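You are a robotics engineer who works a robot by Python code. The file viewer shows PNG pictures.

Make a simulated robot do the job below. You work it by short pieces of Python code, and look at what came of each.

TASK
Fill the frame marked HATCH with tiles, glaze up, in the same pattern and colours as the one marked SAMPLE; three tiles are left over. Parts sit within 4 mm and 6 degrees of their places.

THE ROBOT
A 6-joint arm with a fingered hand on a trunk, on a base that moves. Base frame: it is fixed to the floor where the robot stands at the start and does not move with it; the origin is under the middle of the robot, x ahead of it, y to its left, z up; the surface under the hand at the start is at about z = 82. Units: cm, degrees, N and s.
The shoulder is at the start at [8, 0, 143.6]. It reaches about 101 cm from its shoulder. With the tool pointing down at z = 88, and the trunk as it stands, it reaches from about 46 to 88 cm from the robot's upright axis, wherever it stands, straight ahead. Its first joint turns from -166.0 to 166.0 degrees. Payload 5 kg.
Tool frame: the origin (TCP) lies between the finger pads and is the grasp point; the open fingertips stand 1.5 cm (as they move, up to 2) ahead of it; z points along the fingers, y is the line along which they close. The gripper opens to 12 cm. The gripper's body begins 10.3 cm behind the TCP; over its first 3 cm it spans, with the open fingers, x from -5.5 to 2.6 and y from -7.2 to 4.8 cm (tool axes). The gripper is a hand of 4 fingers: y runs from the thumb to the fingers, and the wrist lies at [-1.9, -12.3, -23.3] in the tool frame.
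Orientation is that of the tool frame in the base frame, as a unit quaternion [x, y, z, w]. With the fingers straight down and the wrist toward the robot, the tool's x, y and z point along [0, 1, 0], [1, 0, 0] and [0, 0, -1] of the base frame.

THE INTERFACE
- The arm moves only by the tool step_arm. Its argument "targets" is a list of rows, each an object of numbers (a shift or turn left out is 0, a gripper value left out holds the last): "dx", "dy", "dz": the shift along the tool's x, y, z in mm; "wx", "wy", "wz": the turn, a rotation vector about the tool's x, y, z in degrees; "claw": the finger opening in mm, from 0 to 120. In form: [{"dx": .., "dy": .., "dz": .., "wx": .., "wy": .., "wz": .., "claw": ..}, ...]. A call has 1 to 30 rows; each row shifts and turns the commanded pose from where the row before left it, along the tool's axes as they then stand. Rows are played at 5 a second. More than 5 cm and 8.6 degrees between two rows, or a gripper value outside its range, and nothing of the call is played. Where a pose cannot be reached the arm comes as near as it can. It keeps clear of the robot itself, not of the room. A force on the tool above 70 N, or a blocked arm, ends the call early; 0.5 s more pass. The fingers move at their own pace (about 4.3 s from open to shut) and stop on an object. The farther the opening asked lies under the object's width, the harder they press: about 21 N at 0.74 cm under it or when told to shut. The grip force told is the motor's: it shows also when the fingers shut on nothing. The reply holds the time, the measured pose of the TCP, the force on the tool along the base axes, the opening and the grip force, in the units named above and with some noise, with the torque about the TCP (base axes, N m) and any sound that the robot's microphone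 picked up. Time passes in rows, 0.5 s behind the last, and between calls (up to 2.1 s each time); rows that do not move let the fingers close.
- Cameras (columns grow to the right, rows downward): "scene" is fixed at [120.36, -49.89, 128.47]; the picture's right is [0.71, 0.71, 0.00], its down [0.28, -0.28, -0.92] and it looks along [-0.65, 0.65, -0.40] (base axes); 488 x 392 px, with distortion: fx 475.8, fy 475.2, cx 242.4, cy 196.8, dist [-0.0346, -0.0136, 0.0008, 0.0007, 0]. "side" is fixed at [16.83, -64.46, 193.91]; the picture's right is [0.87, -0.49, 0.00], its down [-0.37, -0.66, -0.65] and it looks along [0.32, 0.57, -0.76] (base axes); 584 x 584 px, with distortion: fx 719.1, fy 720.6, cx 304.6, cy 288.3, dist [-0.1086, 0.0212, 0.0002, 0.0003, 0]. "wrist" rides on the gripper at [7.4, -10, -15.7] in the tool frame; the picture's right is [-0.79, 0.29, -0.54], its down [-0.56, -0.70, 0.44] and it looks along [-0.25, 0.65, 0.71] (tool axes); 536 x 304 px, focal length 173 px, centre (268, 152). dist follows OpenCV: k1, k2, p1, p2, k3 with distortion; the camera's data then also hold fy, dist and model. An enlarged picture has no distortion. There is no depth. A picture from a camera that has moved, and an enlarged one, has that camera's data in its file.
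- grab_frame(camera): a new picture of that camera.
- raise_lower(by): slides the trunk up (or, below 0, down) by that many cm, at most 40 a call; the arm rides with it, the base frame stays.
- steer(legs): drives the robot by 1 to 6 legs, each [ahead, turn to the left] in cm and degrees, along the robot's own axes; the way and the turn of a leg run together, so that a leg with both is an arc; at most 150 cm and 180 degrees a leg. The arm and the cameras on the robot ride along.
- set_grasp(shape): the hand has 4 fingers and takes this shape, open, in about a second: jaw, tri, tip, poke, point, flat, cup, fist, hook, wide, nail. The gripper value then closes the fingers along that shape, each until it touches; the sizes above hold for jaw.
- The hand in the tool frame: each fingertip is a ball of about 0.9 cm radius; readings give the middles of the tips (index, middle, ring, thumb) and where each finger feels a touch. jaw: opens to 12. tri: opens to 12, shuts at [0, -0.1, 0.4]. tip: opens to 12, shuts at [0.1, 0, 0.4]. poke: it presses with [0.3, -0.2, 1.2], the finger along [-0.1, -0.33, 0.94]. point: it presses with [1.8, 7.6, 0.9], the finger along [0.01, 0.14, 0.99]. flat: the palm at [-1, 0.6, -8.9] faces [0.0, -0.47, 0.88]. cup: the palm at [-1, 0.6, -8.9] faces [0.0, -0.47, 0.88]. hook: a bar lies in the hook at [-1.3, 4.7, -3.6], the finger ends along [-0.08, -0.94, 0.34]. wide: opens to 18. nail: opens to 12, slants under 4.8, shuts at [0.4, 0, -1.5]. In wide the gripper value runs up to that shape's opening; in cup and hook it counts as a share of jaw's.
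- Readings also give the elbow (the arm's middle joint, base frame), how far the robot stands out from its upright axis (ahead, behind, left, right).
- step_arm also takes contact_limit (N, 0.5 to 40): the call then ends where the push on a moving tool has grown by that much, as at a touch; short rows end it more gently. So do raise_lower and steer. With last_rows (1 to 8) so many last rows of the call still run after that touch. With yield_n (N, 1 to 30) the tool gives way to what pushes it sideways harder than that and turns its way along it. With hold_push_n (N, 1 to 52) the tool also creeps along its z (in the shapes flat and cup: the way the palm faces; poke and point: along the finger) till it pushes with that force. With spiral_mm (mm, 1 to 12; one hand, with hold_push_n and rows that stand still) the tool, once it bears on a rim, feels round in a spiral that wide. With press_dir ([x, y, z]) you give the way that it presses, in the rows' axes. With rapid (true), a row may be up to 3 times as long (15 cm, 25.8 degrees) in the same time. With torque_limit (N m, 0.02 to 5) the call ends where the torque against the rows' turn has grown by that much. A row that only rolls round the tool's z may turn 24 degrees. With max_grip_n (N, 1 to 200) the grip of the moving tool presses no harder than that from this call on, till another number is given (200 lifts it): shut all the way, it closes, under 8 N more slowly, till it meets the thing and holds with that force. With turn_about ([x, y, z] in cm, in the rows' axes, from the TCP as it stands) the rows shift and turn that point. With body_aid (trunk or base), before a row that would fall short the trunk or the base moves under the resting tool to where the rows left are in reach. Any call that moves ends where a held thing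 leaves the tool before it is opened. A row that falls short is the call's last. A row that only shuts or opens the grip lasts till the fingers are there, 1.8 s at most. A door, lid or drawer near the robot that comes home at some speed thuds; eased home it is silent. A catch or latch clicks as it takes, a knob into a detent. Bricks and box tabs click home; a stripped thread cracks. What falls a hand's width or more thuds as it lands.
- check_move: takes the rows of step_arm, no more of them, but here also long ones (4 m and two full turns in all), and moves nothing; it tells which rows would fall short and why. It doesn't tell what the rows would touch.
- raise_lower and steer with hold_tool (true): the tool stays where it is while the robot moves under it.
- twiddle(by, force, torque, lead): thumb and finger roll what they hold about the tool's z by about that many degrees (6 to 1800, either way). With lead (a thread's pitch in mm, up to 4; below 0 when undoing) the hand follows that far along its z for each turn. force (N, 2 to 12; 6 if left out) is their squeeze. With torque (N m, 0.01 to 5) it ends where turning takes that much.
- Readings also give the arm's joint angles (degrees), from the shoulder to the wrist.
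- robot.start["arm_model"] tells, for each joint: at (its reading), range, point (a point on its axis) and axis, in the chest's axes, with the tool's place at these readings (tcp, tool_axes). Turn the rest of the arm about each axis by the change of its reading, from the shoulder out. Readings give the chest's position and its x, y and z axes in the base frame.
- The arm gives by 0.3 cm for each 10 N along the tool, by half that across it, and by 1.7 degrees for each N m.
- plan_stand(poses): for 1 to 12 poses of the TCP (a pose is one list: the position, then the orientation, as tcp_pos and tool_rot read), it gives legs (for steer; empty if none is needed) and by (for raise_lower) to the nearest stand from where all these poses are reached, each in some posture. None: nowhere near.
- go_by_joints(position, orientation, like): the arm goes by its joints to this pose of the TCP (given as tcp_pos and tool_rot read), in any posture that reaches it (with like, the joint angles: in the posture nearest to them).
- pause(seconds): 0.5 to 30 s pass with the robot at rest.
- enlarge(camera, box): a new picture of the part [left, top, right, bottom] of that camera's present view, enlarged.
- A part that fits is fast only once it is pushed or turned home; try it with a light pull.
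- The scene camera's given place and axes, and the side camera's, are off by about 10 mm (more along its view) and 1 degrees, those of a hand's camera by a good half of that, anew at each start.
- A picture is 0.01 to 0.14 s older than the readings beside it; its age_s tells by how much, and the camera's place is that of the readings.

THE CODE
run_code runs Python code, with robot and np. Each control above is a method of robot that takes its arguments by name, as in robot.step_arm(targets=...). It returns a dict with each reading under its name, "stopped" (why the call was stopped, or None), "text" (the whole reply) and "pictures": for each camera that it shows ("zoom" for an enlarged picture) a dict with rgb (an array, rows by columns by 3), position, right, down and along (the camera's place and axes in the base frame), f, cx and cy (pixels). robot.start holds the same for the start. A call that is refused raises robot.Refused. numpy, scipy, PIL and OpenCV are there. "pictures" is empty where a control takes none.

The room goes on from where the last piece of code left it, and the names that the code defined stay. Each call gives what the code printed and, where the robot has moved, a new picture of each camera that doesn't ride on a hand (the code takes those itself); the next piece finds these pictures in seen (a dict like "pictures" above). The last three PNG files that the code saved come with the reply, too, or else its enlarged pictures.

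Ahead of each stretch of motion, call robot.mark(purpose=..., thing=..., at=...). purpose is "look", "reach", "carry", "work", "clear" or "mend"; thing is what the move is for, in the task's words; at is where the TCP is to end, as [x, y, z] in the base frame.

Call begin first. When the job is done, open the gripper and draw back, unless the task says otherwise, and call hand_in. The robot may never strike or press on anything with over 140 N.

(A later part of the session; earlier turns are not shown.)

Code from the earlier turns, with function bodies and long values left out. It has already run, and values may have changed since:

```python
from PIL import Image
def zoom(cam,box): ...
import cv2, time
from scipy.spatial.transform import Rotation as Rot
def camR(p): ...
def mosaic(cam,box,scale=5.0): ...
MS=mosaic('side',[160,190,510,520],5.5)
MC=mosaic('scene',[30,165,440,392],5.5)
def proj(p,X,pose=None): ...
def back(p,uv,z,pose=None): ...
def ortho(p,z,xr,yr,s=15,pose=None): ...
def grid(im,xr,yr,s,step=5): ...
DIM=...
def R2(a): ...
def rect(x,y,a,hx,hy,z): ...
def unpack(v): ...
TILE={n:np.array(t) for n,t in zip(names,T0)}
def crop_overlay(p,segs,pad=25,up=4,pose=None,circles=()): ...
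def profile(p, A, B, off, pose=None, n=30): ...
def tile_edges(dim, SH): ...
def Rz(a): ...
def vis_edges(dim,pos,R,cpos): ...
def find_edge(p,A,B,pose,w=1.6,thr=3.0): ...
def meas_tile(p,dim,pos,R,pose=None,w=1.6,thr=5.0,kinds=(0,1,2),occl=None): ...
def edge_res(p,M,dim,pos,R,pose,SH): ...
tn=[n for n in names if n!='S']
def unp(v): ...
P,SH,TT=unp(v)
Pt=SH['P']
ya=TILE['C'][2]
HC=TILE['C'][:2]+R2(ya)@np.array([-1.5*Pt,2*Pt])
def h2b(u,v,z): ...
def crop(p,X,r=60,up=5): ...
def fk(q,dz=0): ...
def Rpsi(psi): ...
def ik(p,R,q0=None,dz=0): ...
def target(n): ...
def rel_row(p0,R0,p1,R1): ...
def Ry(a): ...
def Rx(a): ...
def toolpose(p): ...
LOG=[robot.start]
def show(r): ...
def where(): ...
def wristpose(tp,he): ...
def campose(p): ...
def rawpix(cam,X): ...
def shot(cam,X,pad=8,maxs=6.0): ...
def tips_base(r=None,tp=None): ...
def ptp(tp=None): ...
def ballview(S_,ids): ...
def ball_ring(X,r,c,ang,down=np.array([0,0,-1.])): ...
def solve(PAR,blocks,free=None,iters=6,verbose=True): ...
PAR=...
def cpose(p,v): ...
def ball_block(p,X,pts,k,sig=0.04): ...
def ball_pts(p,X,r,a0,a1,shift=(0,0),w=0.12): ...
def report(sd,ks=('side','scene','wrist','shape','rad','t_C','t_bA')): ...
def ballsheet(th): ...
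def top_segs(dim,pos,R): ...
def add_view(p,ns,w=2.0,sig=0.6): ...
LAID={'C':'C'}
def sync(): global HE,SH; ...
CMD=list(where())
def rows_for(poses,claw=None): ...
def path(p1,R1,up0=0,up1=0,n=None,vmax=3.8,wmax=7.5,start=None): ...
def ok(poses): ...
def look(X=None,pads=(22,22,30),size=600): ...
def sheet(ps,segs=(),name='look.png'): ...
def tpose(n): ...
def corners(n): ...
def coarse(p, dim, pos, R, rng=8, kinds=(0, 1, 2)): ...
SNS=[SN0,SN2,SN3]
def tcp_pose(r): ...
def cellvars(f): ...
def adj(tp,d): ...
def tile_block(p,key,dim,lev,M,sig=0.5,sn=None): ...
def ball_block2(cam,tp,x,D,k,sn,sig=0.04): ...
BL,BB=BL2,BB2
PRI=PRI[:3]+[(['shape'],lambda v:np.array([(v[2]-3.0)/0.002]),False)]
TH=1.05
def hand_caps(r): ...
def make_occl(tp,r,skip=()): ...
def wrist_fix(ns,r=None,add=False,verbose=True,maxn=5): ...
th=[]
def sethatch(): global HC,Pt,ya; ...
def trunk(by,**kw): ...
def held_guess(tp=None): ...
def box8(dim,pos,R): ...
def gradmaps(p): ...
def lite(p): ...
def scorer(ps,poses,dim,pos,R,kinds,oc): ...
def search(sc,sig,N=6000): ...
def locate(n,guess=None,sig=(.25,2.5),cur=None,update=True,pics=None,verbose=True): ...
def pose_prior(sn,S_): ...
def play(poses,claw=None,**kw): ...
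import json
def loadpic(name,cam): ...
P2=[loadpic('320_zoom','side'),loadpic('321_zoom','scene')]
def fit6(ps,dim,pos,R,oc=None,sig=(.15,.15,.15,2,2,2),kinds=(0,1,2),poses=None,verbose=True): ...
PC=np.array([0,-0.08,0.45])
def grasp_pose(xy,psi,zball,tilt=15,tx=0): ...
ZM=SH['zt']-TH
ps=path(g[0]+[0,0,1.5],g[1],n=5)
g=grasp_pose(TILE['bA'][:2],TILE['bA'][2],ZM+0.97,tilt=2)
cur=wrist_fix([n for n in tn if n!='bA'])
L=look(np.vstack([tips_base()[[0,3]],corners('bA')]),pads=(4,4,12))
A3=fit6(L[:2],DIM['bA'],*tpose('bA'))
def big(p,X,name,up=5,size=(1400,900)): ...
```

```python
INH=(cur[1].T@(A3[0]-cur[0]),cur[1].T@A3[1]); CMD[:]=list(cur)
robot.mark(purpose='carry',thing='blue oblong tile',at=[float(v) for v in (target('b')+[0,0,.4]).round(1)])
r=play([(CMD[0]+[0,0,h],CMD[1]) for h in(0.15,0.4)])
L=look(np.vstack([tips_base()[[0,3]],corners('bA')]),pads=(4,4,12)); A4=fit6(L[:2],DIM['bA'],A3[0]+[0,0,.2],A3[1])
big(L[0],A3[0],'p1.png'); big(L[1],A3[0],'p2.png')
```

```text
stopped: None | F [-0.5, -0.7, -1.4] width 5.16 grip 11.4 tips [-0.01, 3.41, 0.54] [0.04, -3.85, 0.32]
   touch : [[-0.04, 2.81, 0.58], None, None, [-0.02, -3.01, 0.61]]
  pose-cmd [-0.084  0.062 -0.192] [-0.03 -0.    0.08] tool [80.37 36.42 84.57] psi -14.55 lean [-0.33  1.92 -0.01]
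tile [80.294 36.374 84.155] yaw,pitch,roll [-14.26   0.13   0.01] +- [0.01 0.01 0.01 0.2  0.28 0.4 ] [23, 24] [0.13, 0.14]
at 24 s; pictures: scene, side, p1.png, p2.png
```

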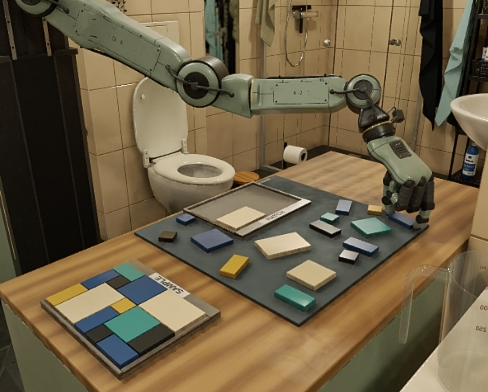

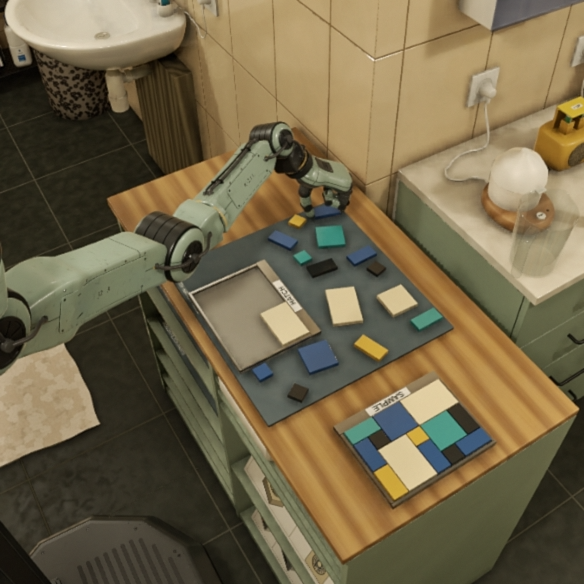

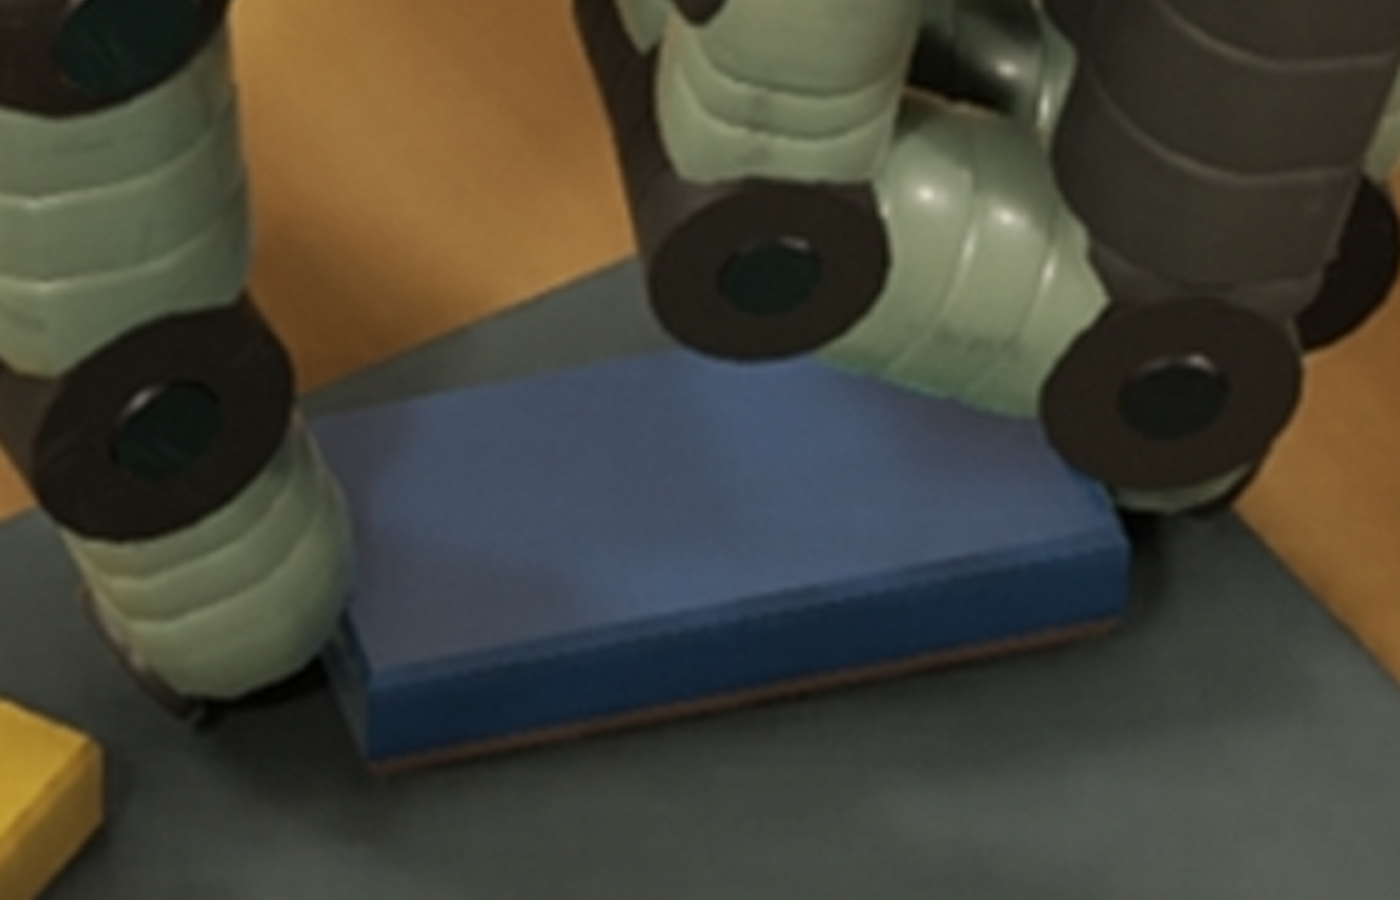

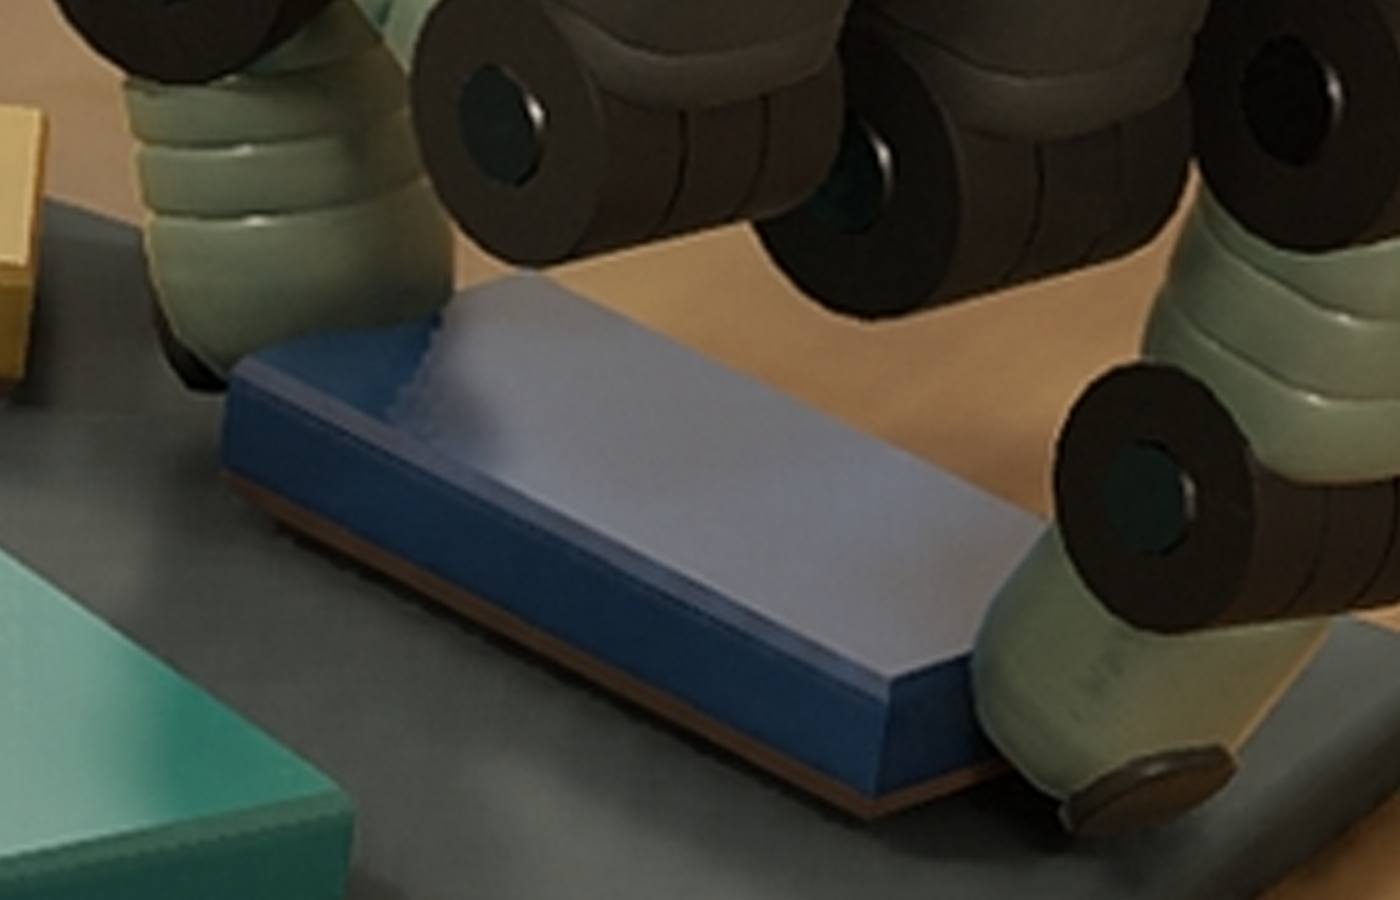

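```python
r=robot.pause(seconds=1.5); LOG.append(r); print(r['stopped'],r['tcp_pos'],r['width'],r['gripper_force'],r.get('touch'),r['fingertips'],r['wrist_force'],r.get('mean force'))
L=look(np.vstack([tips_base()[[0,3]],corners('bA')]),pads=(4,4,12)); A5=fit6(L[:2],DIM['bA'],*A4)
big(L[1],A3[0],'p2.png')
```

```text
None [80.39, 36.41, 84.59] 5.16 11.3 [[0.04, 2.71, 0.6], None, None, [-0.02, -3.08, 0.57]] [[-0.01, 3.41, 0.54], [-1.1, -0.27, -6.87], [-3.46, -0.45, -7.78], [0.04, -3.85, 0.32]] [-0.3, 0.1, -0.2] [0.02, -0.18, -0.54]
tile [80.31  36.362 84.176] yaw,pitch,roll [-14.3    0.09   0.01] +- [0.02 0.02 0.01 0.2  0.28 0.4 ] [22, 24] [0.12, 0.14]
at 25 s; pictures: scene, side, p2.png
```

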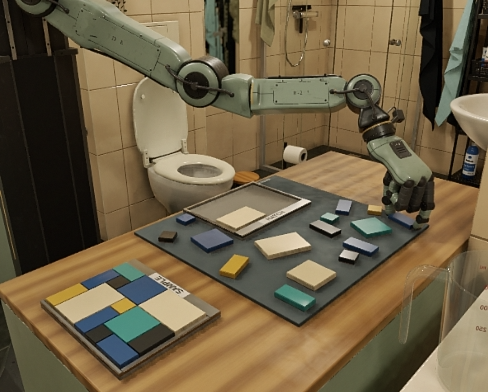

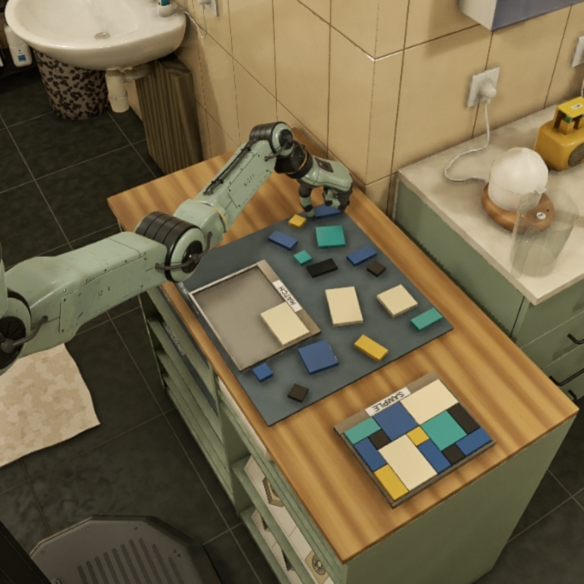

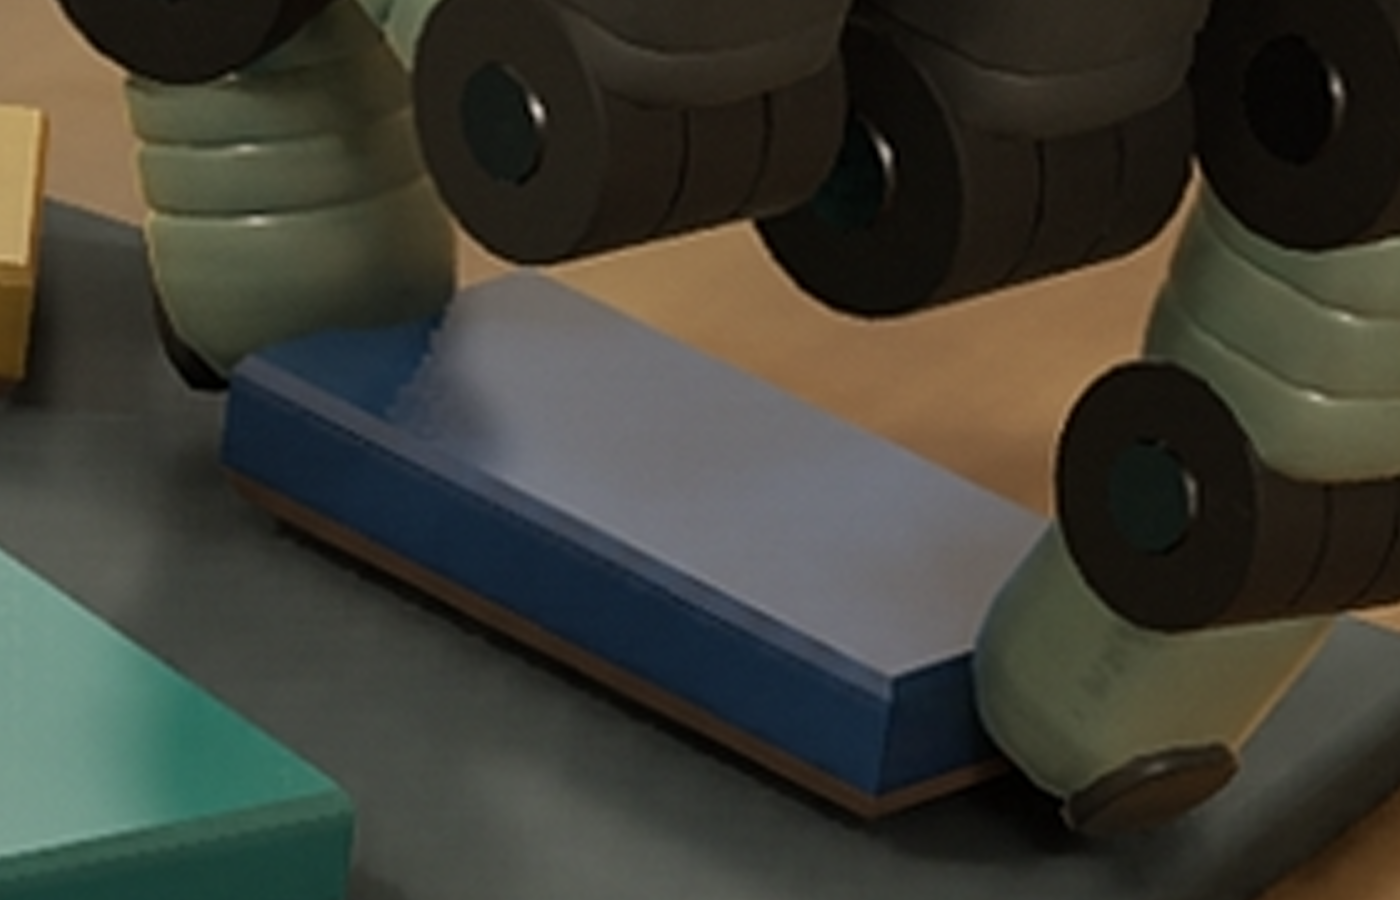

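```python
r=play([(CMD[0]+[0,0,h],CMD[1]) for h in(0.05,0.15,0.45,1.0,1.7,2.3,2.6)],claw=45)
def held_fit(n,cur=None,verbose=True,usew=True):
    g=held_guess(tcp_pose(LOG[-1]) if cur is None else cur); X=box8(DIM[n],*g)
    ps=[shot(c,X,pad=5) for c in('side','scene','wrist')]
    a=fit6(ps[:2],DIM[n],*g,verbose=verbose)
    return ps,a
L,A6=held_fit('bA'); w=tcp_pose(r); print('in hand',w[1].T@(A6[0]-w[0]),INH[0])
sheet(L,top_segs(DIM['bA'],*A6))
```

```text
stopped: None | F [-0.7, 0.0, 0.1] width 4.99 grip 14.8 tips [-0.01, 3.41, 0.54] [0.1, -3.74, 0.41]
   touch : [[0.01, 2.81, 0.54], None, None, [0.13, -3.07, 0.72]]
  pose-cmd [-0.124  0.022 -0.292] [0.06 0.07 0.08] tool [80.33 36.38 87.07] psi -14.55 lean [-0.24  1.99 -0.  ]
tile [80.271 36.468 86.705] yaw,pitch,roll [-14.78  -0.26  -0.03] +- [0.01 0.01 0.01 0.17 0.21 0.31] [24, 24] [0.26, 0.14]
in hand [ 0.057 -0.081  0.367] [-0.063 -0.12   0.399]
at 27 s; pictures: scene, side, look.png
```

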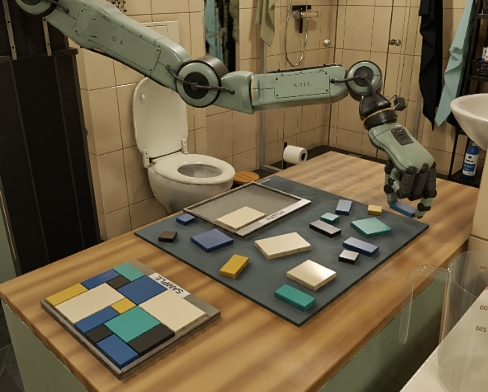

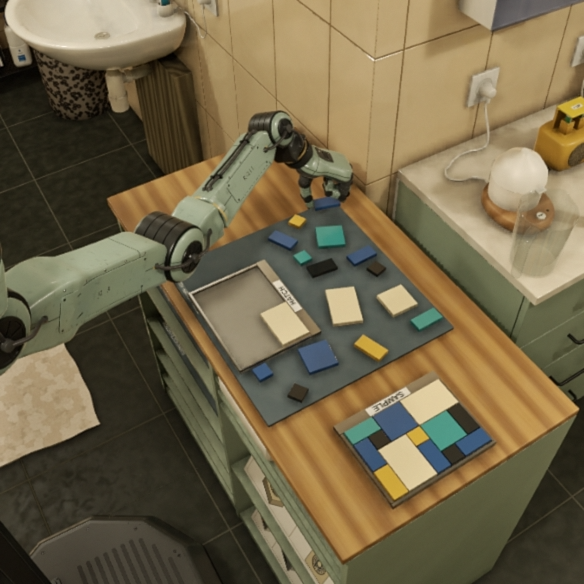

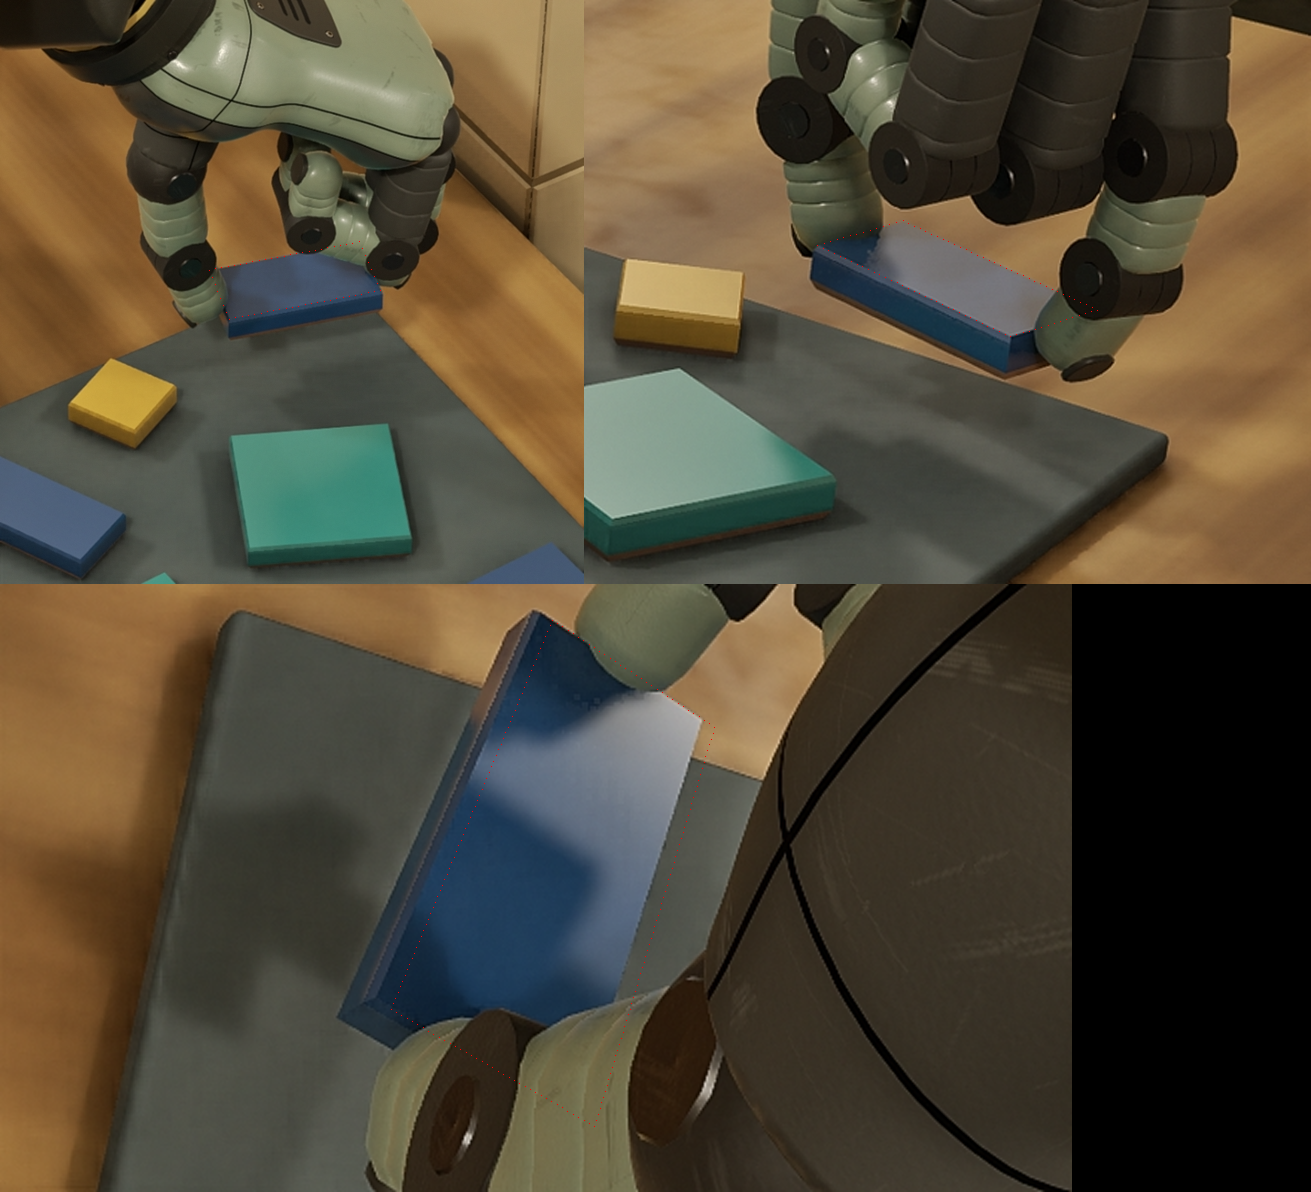

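```python
def rim_pts(fr,E):
    x,y,a,zr,ia,ib,wr=fr; out=[]
    for side,outer,s in E:
        h=[ia,ia,ib,ib][side]+outer*wr; u=[(h,s),(-h,s),(s,h),(s,-h)][side]
        out.append(np.r_[[x,y]+R2(a)@np.array(u),zr])
    return np.array(out)
PAR['frame']=np.r_[HC[0],HC[1]-0.035,ya,SH['zc']-0.5,7.61,10.59,0.42]
FB=[]
for p,sides in[(MS,[(0,0,-1,10),(1,0,-10,10),(1,1,-10,10),(2,0,-7,7),(2,1,-7,7),(3,0,-7,1),(3,1,-7,7)]),(MC,[(0,0,5,10),(0,0,-10,-5),(1,0,-10,10),(1,1,-10,10),(2,0,-7,7),(2,1,-7,7),(3,0,-7,1),(3,1,-7,7)])]:
    E=[];M=[]
    for side,outer,s0,s1 in sides:
        ds=[]
        for s_ in np.arange(s0,s1):
            A,B=rim_pts(PAR['frame'],[(side,outer,s_),(side,outer,s_+1)]); e=find_edge(p,A,B,None,1.2,5)
            if e is not None: E.append((side,outer,s_+.5)); M.append(np.r_[e[0],e[1]]); ds.append(e[3])
        print(p['cam'],side,outer,len(ds),np.round(np.mean(ds),2),np.round(np.std(ds),2),end=' | ')
    M=np.array(M)
    FB.append(([p['cam'],'frame'],(lambda cv,fr,p=lite(p),E=E,M=M:((proj(p,rim_pts(fr,E),cpose(p,cv))-M[:,:2])*M[:,2:]).sum(1)/.5),True))
PRI=PRI[:4]+[pose_prior(b[0][0],SNS[int(b[0][0][1:])]) for b in PRI[4:]]
sd=solve(PAR,PRI+BL+BB+FB,iters=3); sync(); report(sd); report(sd,['frame'])
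def sethatch():
    global HC,ya,Pt,ZM
    Pt=SH['P']; ya=PAR['frame'][2]; HC=PAR['frame'][:2].copy(); ZM=SH['zt']-TH
sethatch(); print('C off',TILE['C']-np.r_[target('C')[:2],ya])
A6=fit6(L[:2],DIM['bA'],*A6); INH=(w[1].T@(A6[0]-w[0]),w[1].T@A6[1]); print(INH)
```

```text
side 0 0 11 0.01 0.07 | side 1 0 20 0.56 0.05 | side 1 1 20 0.53 0.09 | side 2 0 14 0.01 0.02 | side 2 1 14 -0.17 0.09 | side 3 0 5 -0.07 0.02 | side 3 1 14 -0.29 0.03 | scene 0 0 5 0.12 0.06 | scene 0 0 5 0.38 0.04 | scene 1 0 20 0.23 0.09 | scene 1 1 13 0.25 0.03 | scene 2 0 14 0.01 0.03 | scene 2 1 14 -0.15 0.04 | scene 3 0 8 0.02 0.05 | scene 3 1 14 -0.13 0.06 | n 2250 mad 0.39 step 0.0295
side [ 0.547  0.049 -0.605  0.515 -0.06  -0.506] +- [0.131 0.106 0.096 0.022 0.023 0.066]
scene [-0.457  1.584 -1.167 -0.295  0.163  0.725] +- [0.111 0.084 0.045 0.011 0.013 0.069]
wrist [-0.729  0.339  0.912 -0.122 -0.049 -0.259] +- [0.019 0.02  0.025 0.044 0.039 0.065]
shape [83.913 84.524  3.001  0.09   0.074  0.13   0.854] +- [0.027 0.028 0.002 0.003 0.001 0.002 0.002]
rad [0.884 1.014] +- [0.011 0.01 ]
t_C [56.728 12.785  1.652] +- [0.036 0.036 0.092]
t_bA [ 80.906  36.305 -15.895] +- [0.024 0.024 0.122]
frame [52.07  18.626  1.67  84.02   7.601 10.587  0.421] +- [0.033 0.038 0.07  0.027 0.007 0.009 0.004]
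C off [-0.017  0.027 -0.018]
tile [80.298 36.51  86.676] yaw,pitch,roll [-14.75  -0.26  -0.02] +- [0.01 0.01 0.01 0.17 0.21 0.31] [24, 24] [0.25, 0.14]
(array([ 0.104, -0.065,  0.398]), array([[-0.003,  0.999,  0.035],
       [ 1.   ,  0.004, -0.   ],
       [-0.001,  0.035, -0.999]]))
at 27 s; pictures: none, as the robot has not moved
```

```python
BIAS=dict(b=(0,.015),k=(.01,.02),T=(.02,.02),B=(.02,0),y=(.01,0),v=(-.01,0),Y=(-.02,.02),D=(0,0),h=(-.02,-.02),m=(-.02,-.01),K=(0,-.02),G=(0,0))
def slot(n):
    t=target(n); t[:2]+=R2(ya)@np.array(BIAS.get(n,(0,0))); return t
def place_pose(sl,psi,h):
    # tool pose that holds the tile level, h above its seat
    Rt=Rpsi(psi)@INH[1]; a=np.degrees(np.arctan2(Rt[1,0],Rt[0,0])); a=ya+90*np.round((a-ya)/90)
    R=Rz(a)@INH[1].T; return slot(sl)+[0,0,h]-R@INH[0],R
def off(A,sl):
    e=Rot.from_matrix(A[1]).as_euler('ZYX',degrees=True); d=Rz(-ya)@(A[0]-slot(sl)); a=(e[0]-ya+45)%90-45
    print('off from seat',d.round(3),'turn %.2f'%a,'slope x,y (deg)',np.degrees(-A[1][:2,2]).round(2)); return d,a
CMD[:]=list(w)
g=place_pose('b',0,0.9); ps=path(*g,up1=3.0,vmax=3.0); ok(ps+[place_pose('b',0,0)]); print(len(ps),np.array([p[0] for p in ps]).round(1))
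r=play(ps)
L,A=held_fit('bA'); off(A,'b'); sheet(L,top_segs(DIM['bA'],*A))
```

```text
14 [[80.  36.3 87.1]
 [78.9 35.9 87. ]
 [77.2 35.4 87. ]
 [74.8 34.6 87.1]
 [72.  33.7 87.1]
 [69.3 32.8 87.2]
 [66.6 31.9 87.3]
 [63.9 31.  87.4]
 [61.2 30.1 87.4]
 [58.4 29.2 87.4]
 [56.  28.4 87.2]
 [54.3 27.9 86.8]
 [53.5 27.6 86.2]
 [53.4 27.6 85.8]]
stopped: None | F [0.4, 0.7, -0.2] width 5.0 grip 13.4 tips [-0.09, 3.34, 0.53] [0.0, -3.75, 0.44]
   touch : [[-0.16, 2.81, 0.55], None, None, [0.05, -3.07, 0.66]]
  pose-cmd [0.284 0.211 0.072] [-0.24  0.43 -0.16] tool [53.66 27.78 85.89] psi 1.71 lean [0.46 1.79 0.01]
tile [53.464 27.639 85.511] yaw,pitch,roll [ 1.77 -0.21 -0.22] +- [0.03 0.01 0.01 0.21 0.26 0.32] [16, 24] [0.15, 0.08]
off from seat [ 0.156 -0.051  0.987] turn 0.10 slope x,y (deg) [ 0.21 -0.21]
at 30 s; pictures: scene, side, look.png
```

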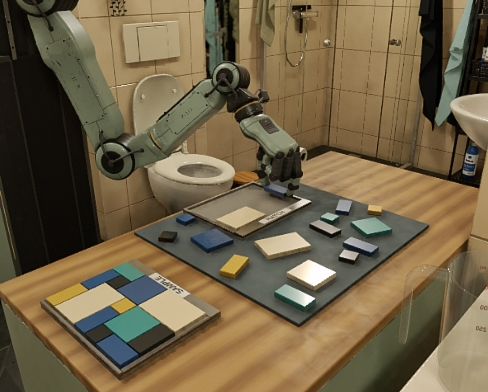

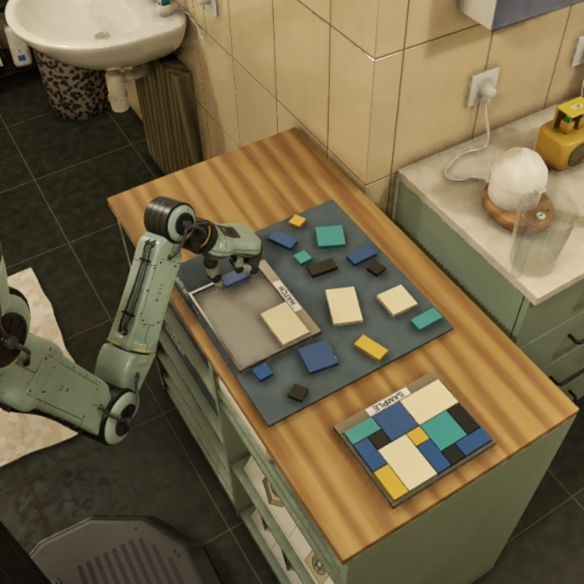

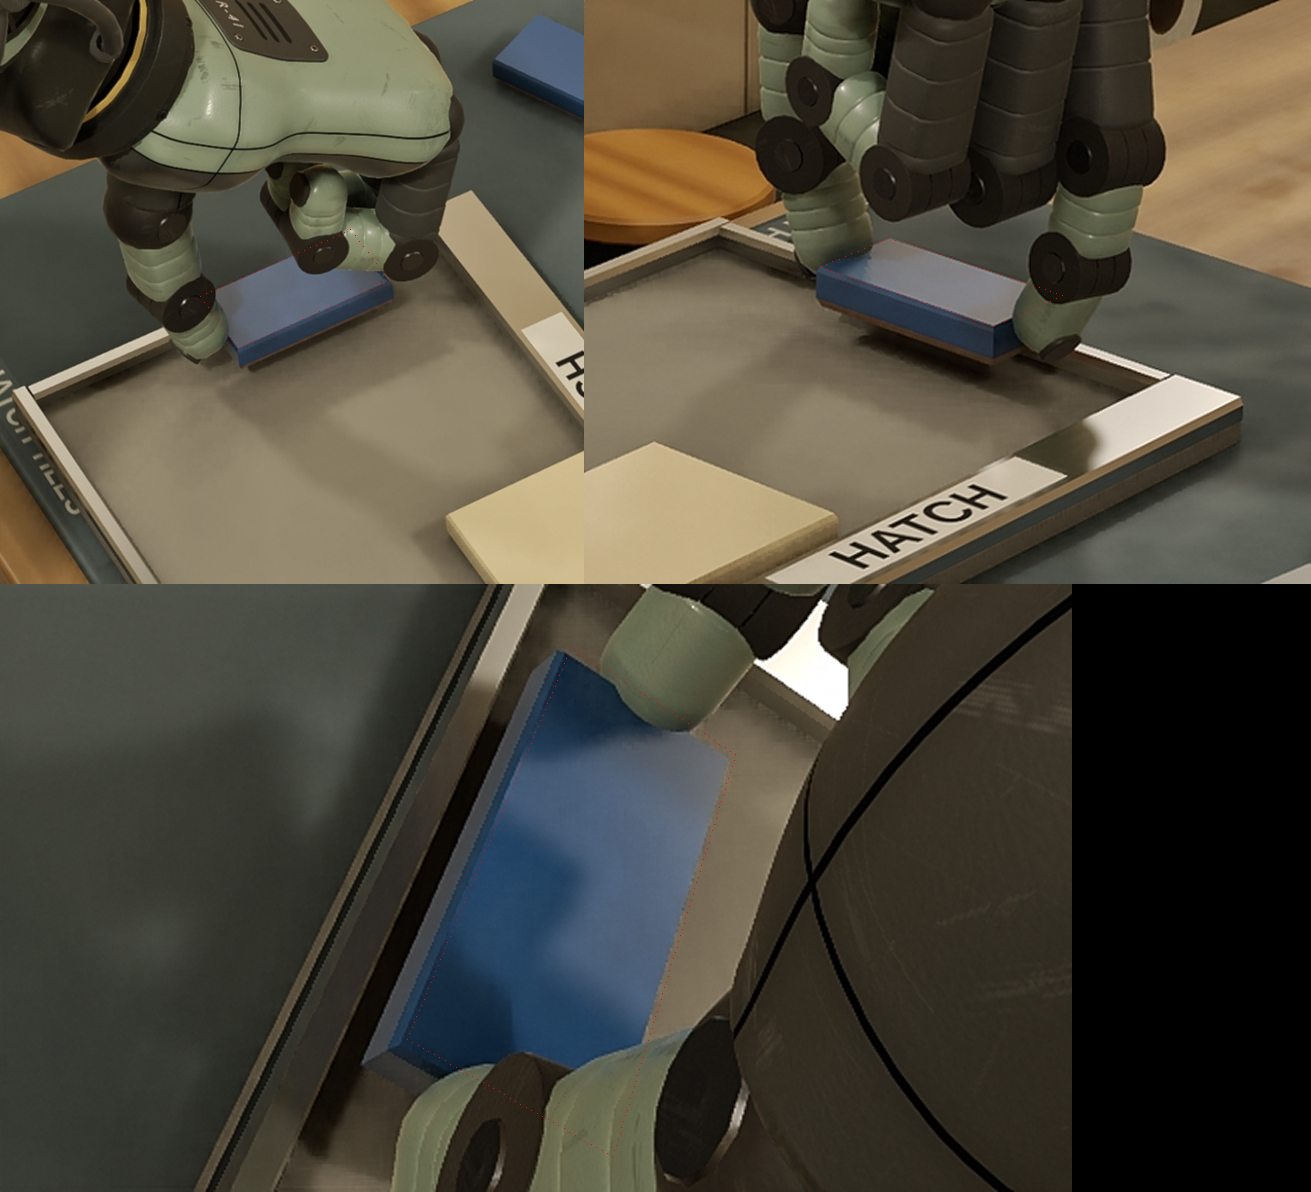

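```python
def lower(A,sl,h=0.0,n=3,turn=True,level=False,**kw):
    d,a=off(A,sl); w=tcp_pose(LOG[-1]); CMD[:]=list(w)
    global INH
    INH=(w[1].T@(A[0]-w[0]),w[1].T@A[1])
    dR=Rz(-a) if turn and abs(a)>0.25 else np.eye(3)
    if level: dR=dR@Rot.from_rotvec(np.cross(A[1][:,2],[0,0,1])).as_matrix()
    R=dR@w[1]; p=slot(sl)+[0,0,h]-R@INH[0]; dz=w[0][2]-p[2]
    fr={1:[1],2:[.5,1],3:[.25,.7,1],4:[.15,.5,.85,1]}[n]
    return play([(p+[0,0,dz*(1-f)],R) for f in fr],**kw)
r=lower(A,'b',0.0,contact_limit=4)
L,A=held_fit('bA'); off(A,'b'); sheet(L,top_segs(DIM['bA'],*A))
```

```text
off from seat [ 0.156 -0.051  0.987] turn 0.10 slope x,y (deg) [ 0.21 -0.21]
stopped: None | F [1.0, 0.4, 1.6] width 5.01 grip 13.5 tips [-0.09, 3.34, 0.53] [0.0, -3.75, 0.44]
   touch : [[-0.12, 2.85, 0.64], None, None, [-0.01, -3.21, 0.72]]
  pose-cmd [-0.343 -0.107  0.087] [ 0.17 -0.32 -0.09] tool [53.16 27.72 84.99] psi 1.62 lean [0.13 1.95 0.  ]
tile [53.24  27.664 84.53 ] yaw,pitch,roll [ 1.69 -0.26  0.19] +- [0.02 0.01 0.01 0.21 0.27 0.35] [15, 23] [0.09, 0.06]
off from seat [-0.067 -0.019  0.006] turn 0.02 slope x,y (deg) [0.26 0.2 ]
at 31 s; pictures: scene, side, look.png
```

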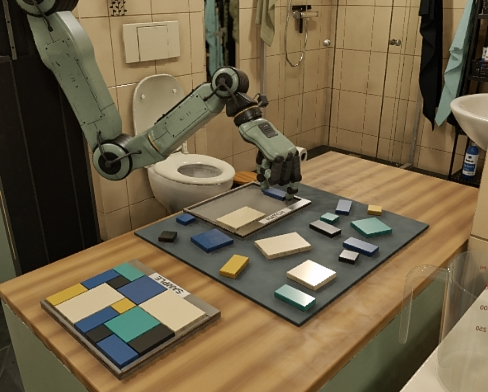

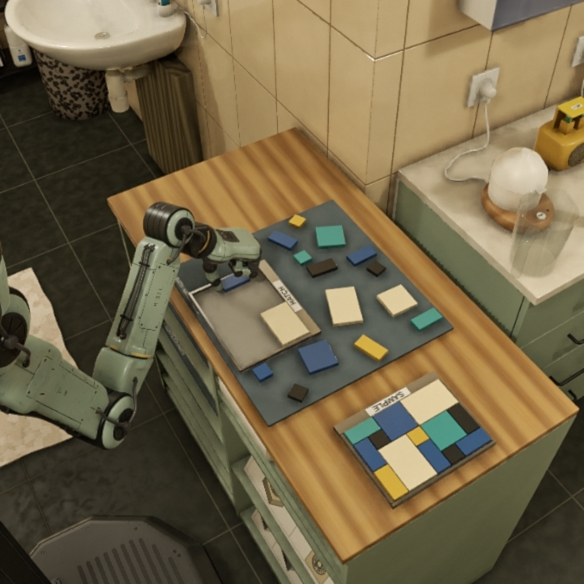

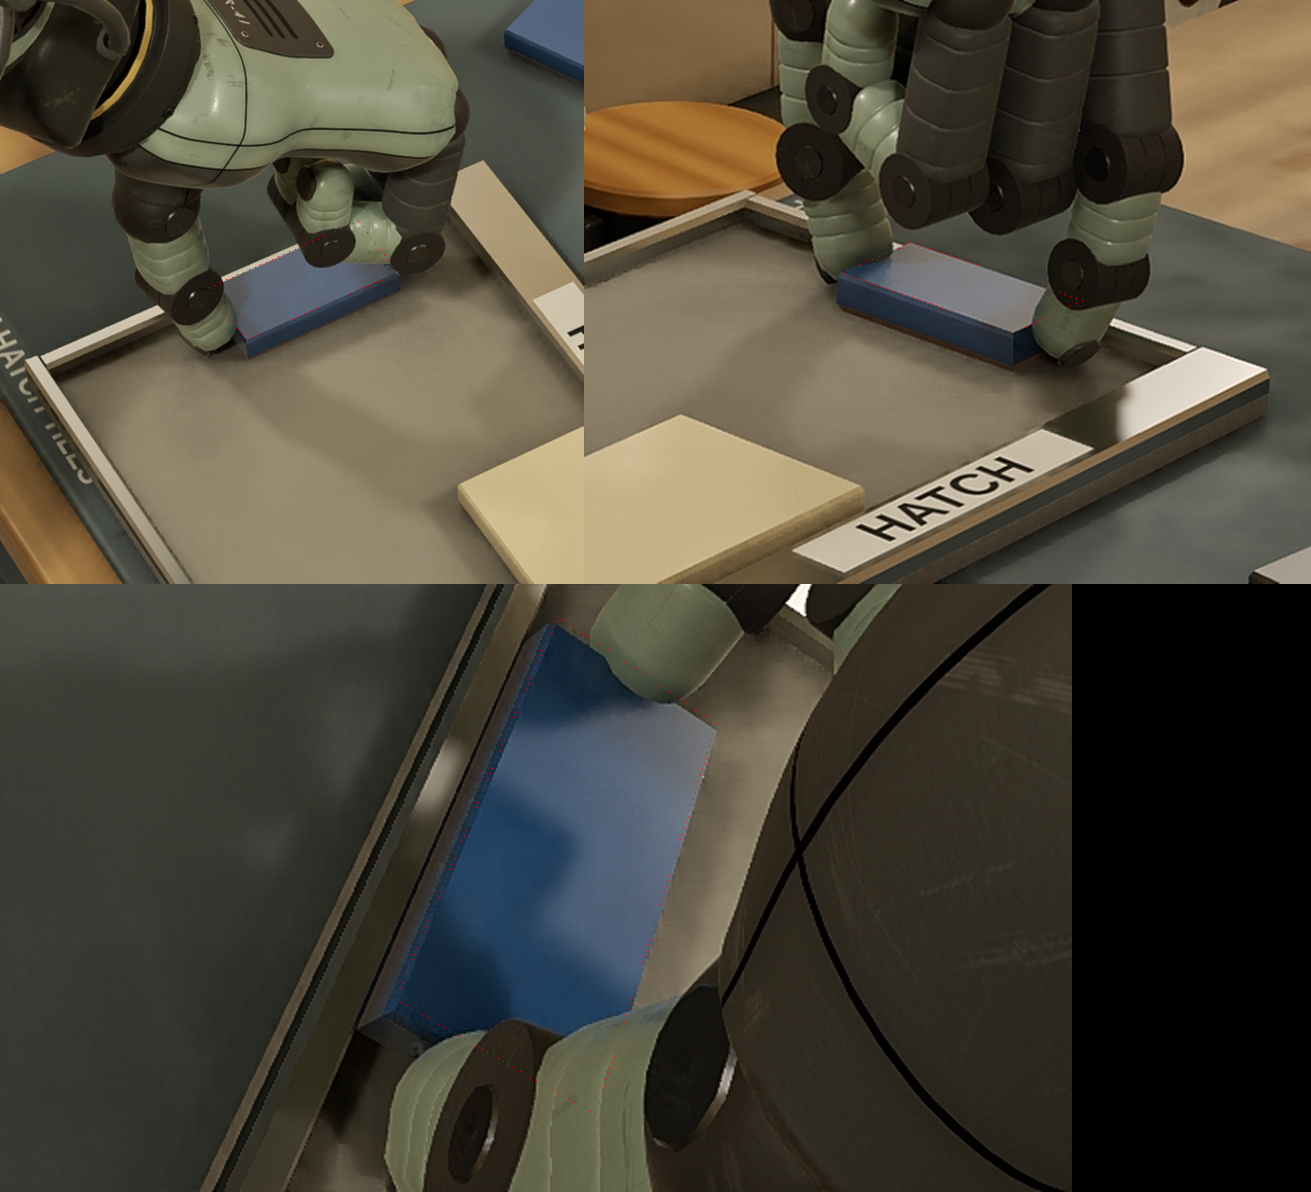

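```python
g=(CMD[0]+Rz(ya)@[0.06,0.01,0.02],CMD[1])
r=play([g,g,g,g],claw=[45,45,66,66])
L,A=held_fit('bA'); off(A,'b'); sheet(L,top_segs(DIM['bA'],*A))
```

```text
stopped: None | F [-0.1, 0.2, -0.3] width 6.73 grip 0.1 tips [-0.09, 4.19, 0.57] [0.05, -4.41, 0.43]
   mean force : [0.1, 0.04, -0.11]
  pose-cmd [-0.222 -0.298  0.047] [ 0.17 -0.32 -0.09] tool [53.34 27.54 84.97] psi 1.62 lean [0.13 1.95 0.  ]
tile [53.258 27.577 84.523] yaw,pitch,roll [ 1.86 -0.01  0.24] +- [0.01 0.01 0.01 0.18 0.17 0.24] [22, 31] [0.15, 0.1]
off from seat [-0.052 -0.107 -0.001] turn 0.19 slope x,y (deg) [-0.    0.24]
at 33 s; pictures: scene, side, look.png
```

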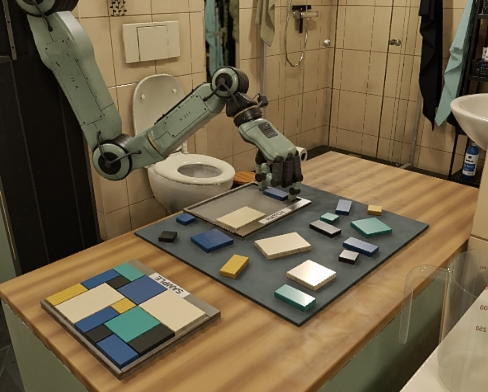

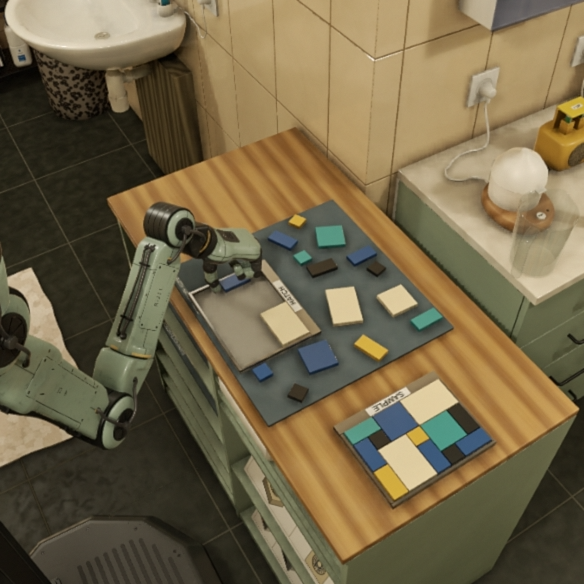

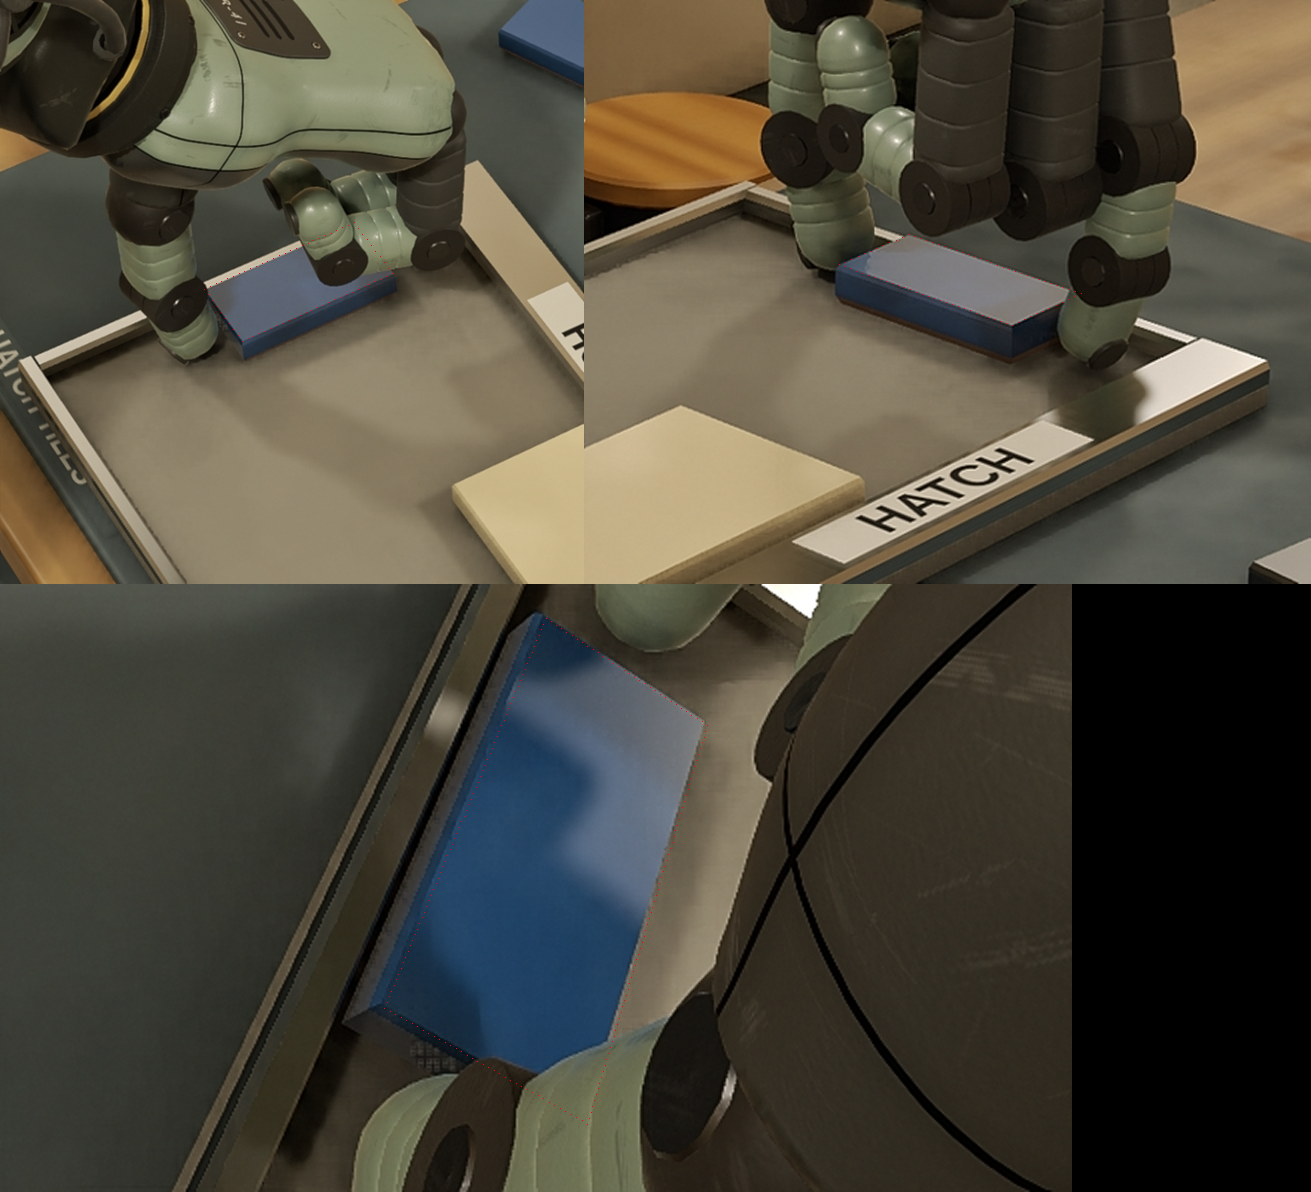

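```python
robot.mark(purpose='clear',thing='blue oblong tile',at=[53.3,27.6,89.0])
CMD[:]=list(tcp_pose(LOG[-1])); r=trunk(4)
def laid(n,sl,A):
    LAID[n]=sl; e=Rot.from_matrix(A[1]).as_euler('ZYX',degrees=True); ps=locate(n,guess=[A[0][0],A[0][1],e[0]],sig=(.1,1.5)); off(tpose(n),sl); return ps
laid('bA','b',A)
def best():
    a=tcp_pose(LOG[-1]); b=where(); return (a[0]+b[0])/2,b[1]
def reach(n,psi,claw,xy=None,up0=0,h=1.55,cl0=None,tilt=2):
    xy=TILE[n][:2] if xy is None else xy
    CMD[:]=list(best()); g=grasp_pose(xy,psi,ZM+1.0,tilt=tilt)
    ps=path(g[0]+[0,0,h],g[1],up0=up0,up1=3); ok(ps+[g])
    robot.mark(purpose='reach',thing=NAME[n],at=[float(v) for v in g[0].round(1)])
    c=[claw if (cl0 is None or p[0][2]>CMD[0][2]+1.6 or i>3) else cl0 for i,p in enumerate(ps)]
    r=play(ps,claw=c); return g
NAME=dict(bA='blue oblong tile',bB='blue oblong tile',bC='blue oblong tile',kA='small black tile',kB='small black tile',T='green oblong tile',B='blue square tile',y='small yellow tile',Y='yellow oblong tile',D='large cream tile',K='black oblong tile',G='green square tile')
g=reach('kA',TILE['kA'][2],38)
cur=wrist_fix(tn,add=True)
L=look(np.vstack([tips_base()[[0,3]],corners('kA')]),pads=(10,10,12)); sheet(L,top_segs(DIM['kA'],*tpose('kA')))
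big(L[1],tips_base()[[0,3]].mean(0),'p2.png',4)
```

```text
stopped None F [-1.2, 0.6, -0.1] width 6.72 grip 0.1 None [-0.09, 4.19, 0.57] [0.04, -4.26, 0.41] pose-cmd [ 0.2   0.11 -0.05]
bA at [53.259 27.573  1.871] +- [0.005 0.005 0.16 ] moved [-27.16  -8.82  16.37] [27, 25] [0.21, 0.12]
off from seat [-0.051 -0.11   0.   ] turn 0.20 slope x,y (deg) [-0. -0.]
stopped: None | F [-0.2, -0.1, 0.0] width 4.0 grip 0.0 tips [0.02, 2.8, 0.57] [0.04, -2.91, 0.24]
  pose-cmd [ 0.033 -0.089  0.087] [-0.2   0.02 -0.13] tool [80.64 16.35 85.95] psi 16.10 lean [0.07 1.81 0.  ]
kA [1.5 0.5] 1.8 7; bC [2. 0.] 2.5 26; K [0. 0.] 2.2 21; G [ 3.5 -1.5] 2.5 41; xt [ 5. -2.] 2.3 21; n 121 mad 0.65 step 0.0019
d [-0.021  0.033  0.001 -0.121  0.12   0.123] +- [0.005 0.004 0.011 0.045 0.047 0.02 ] tcp read [80.64, 16.35, 85.95] true-cmd [0.058 0.075 0.101]
tool [80.665 16.514 85.964] psi 16.18 lean [0.25 1.78 0.  ]
at 36 s; pictures: scene, side, look.png, p2.png
```

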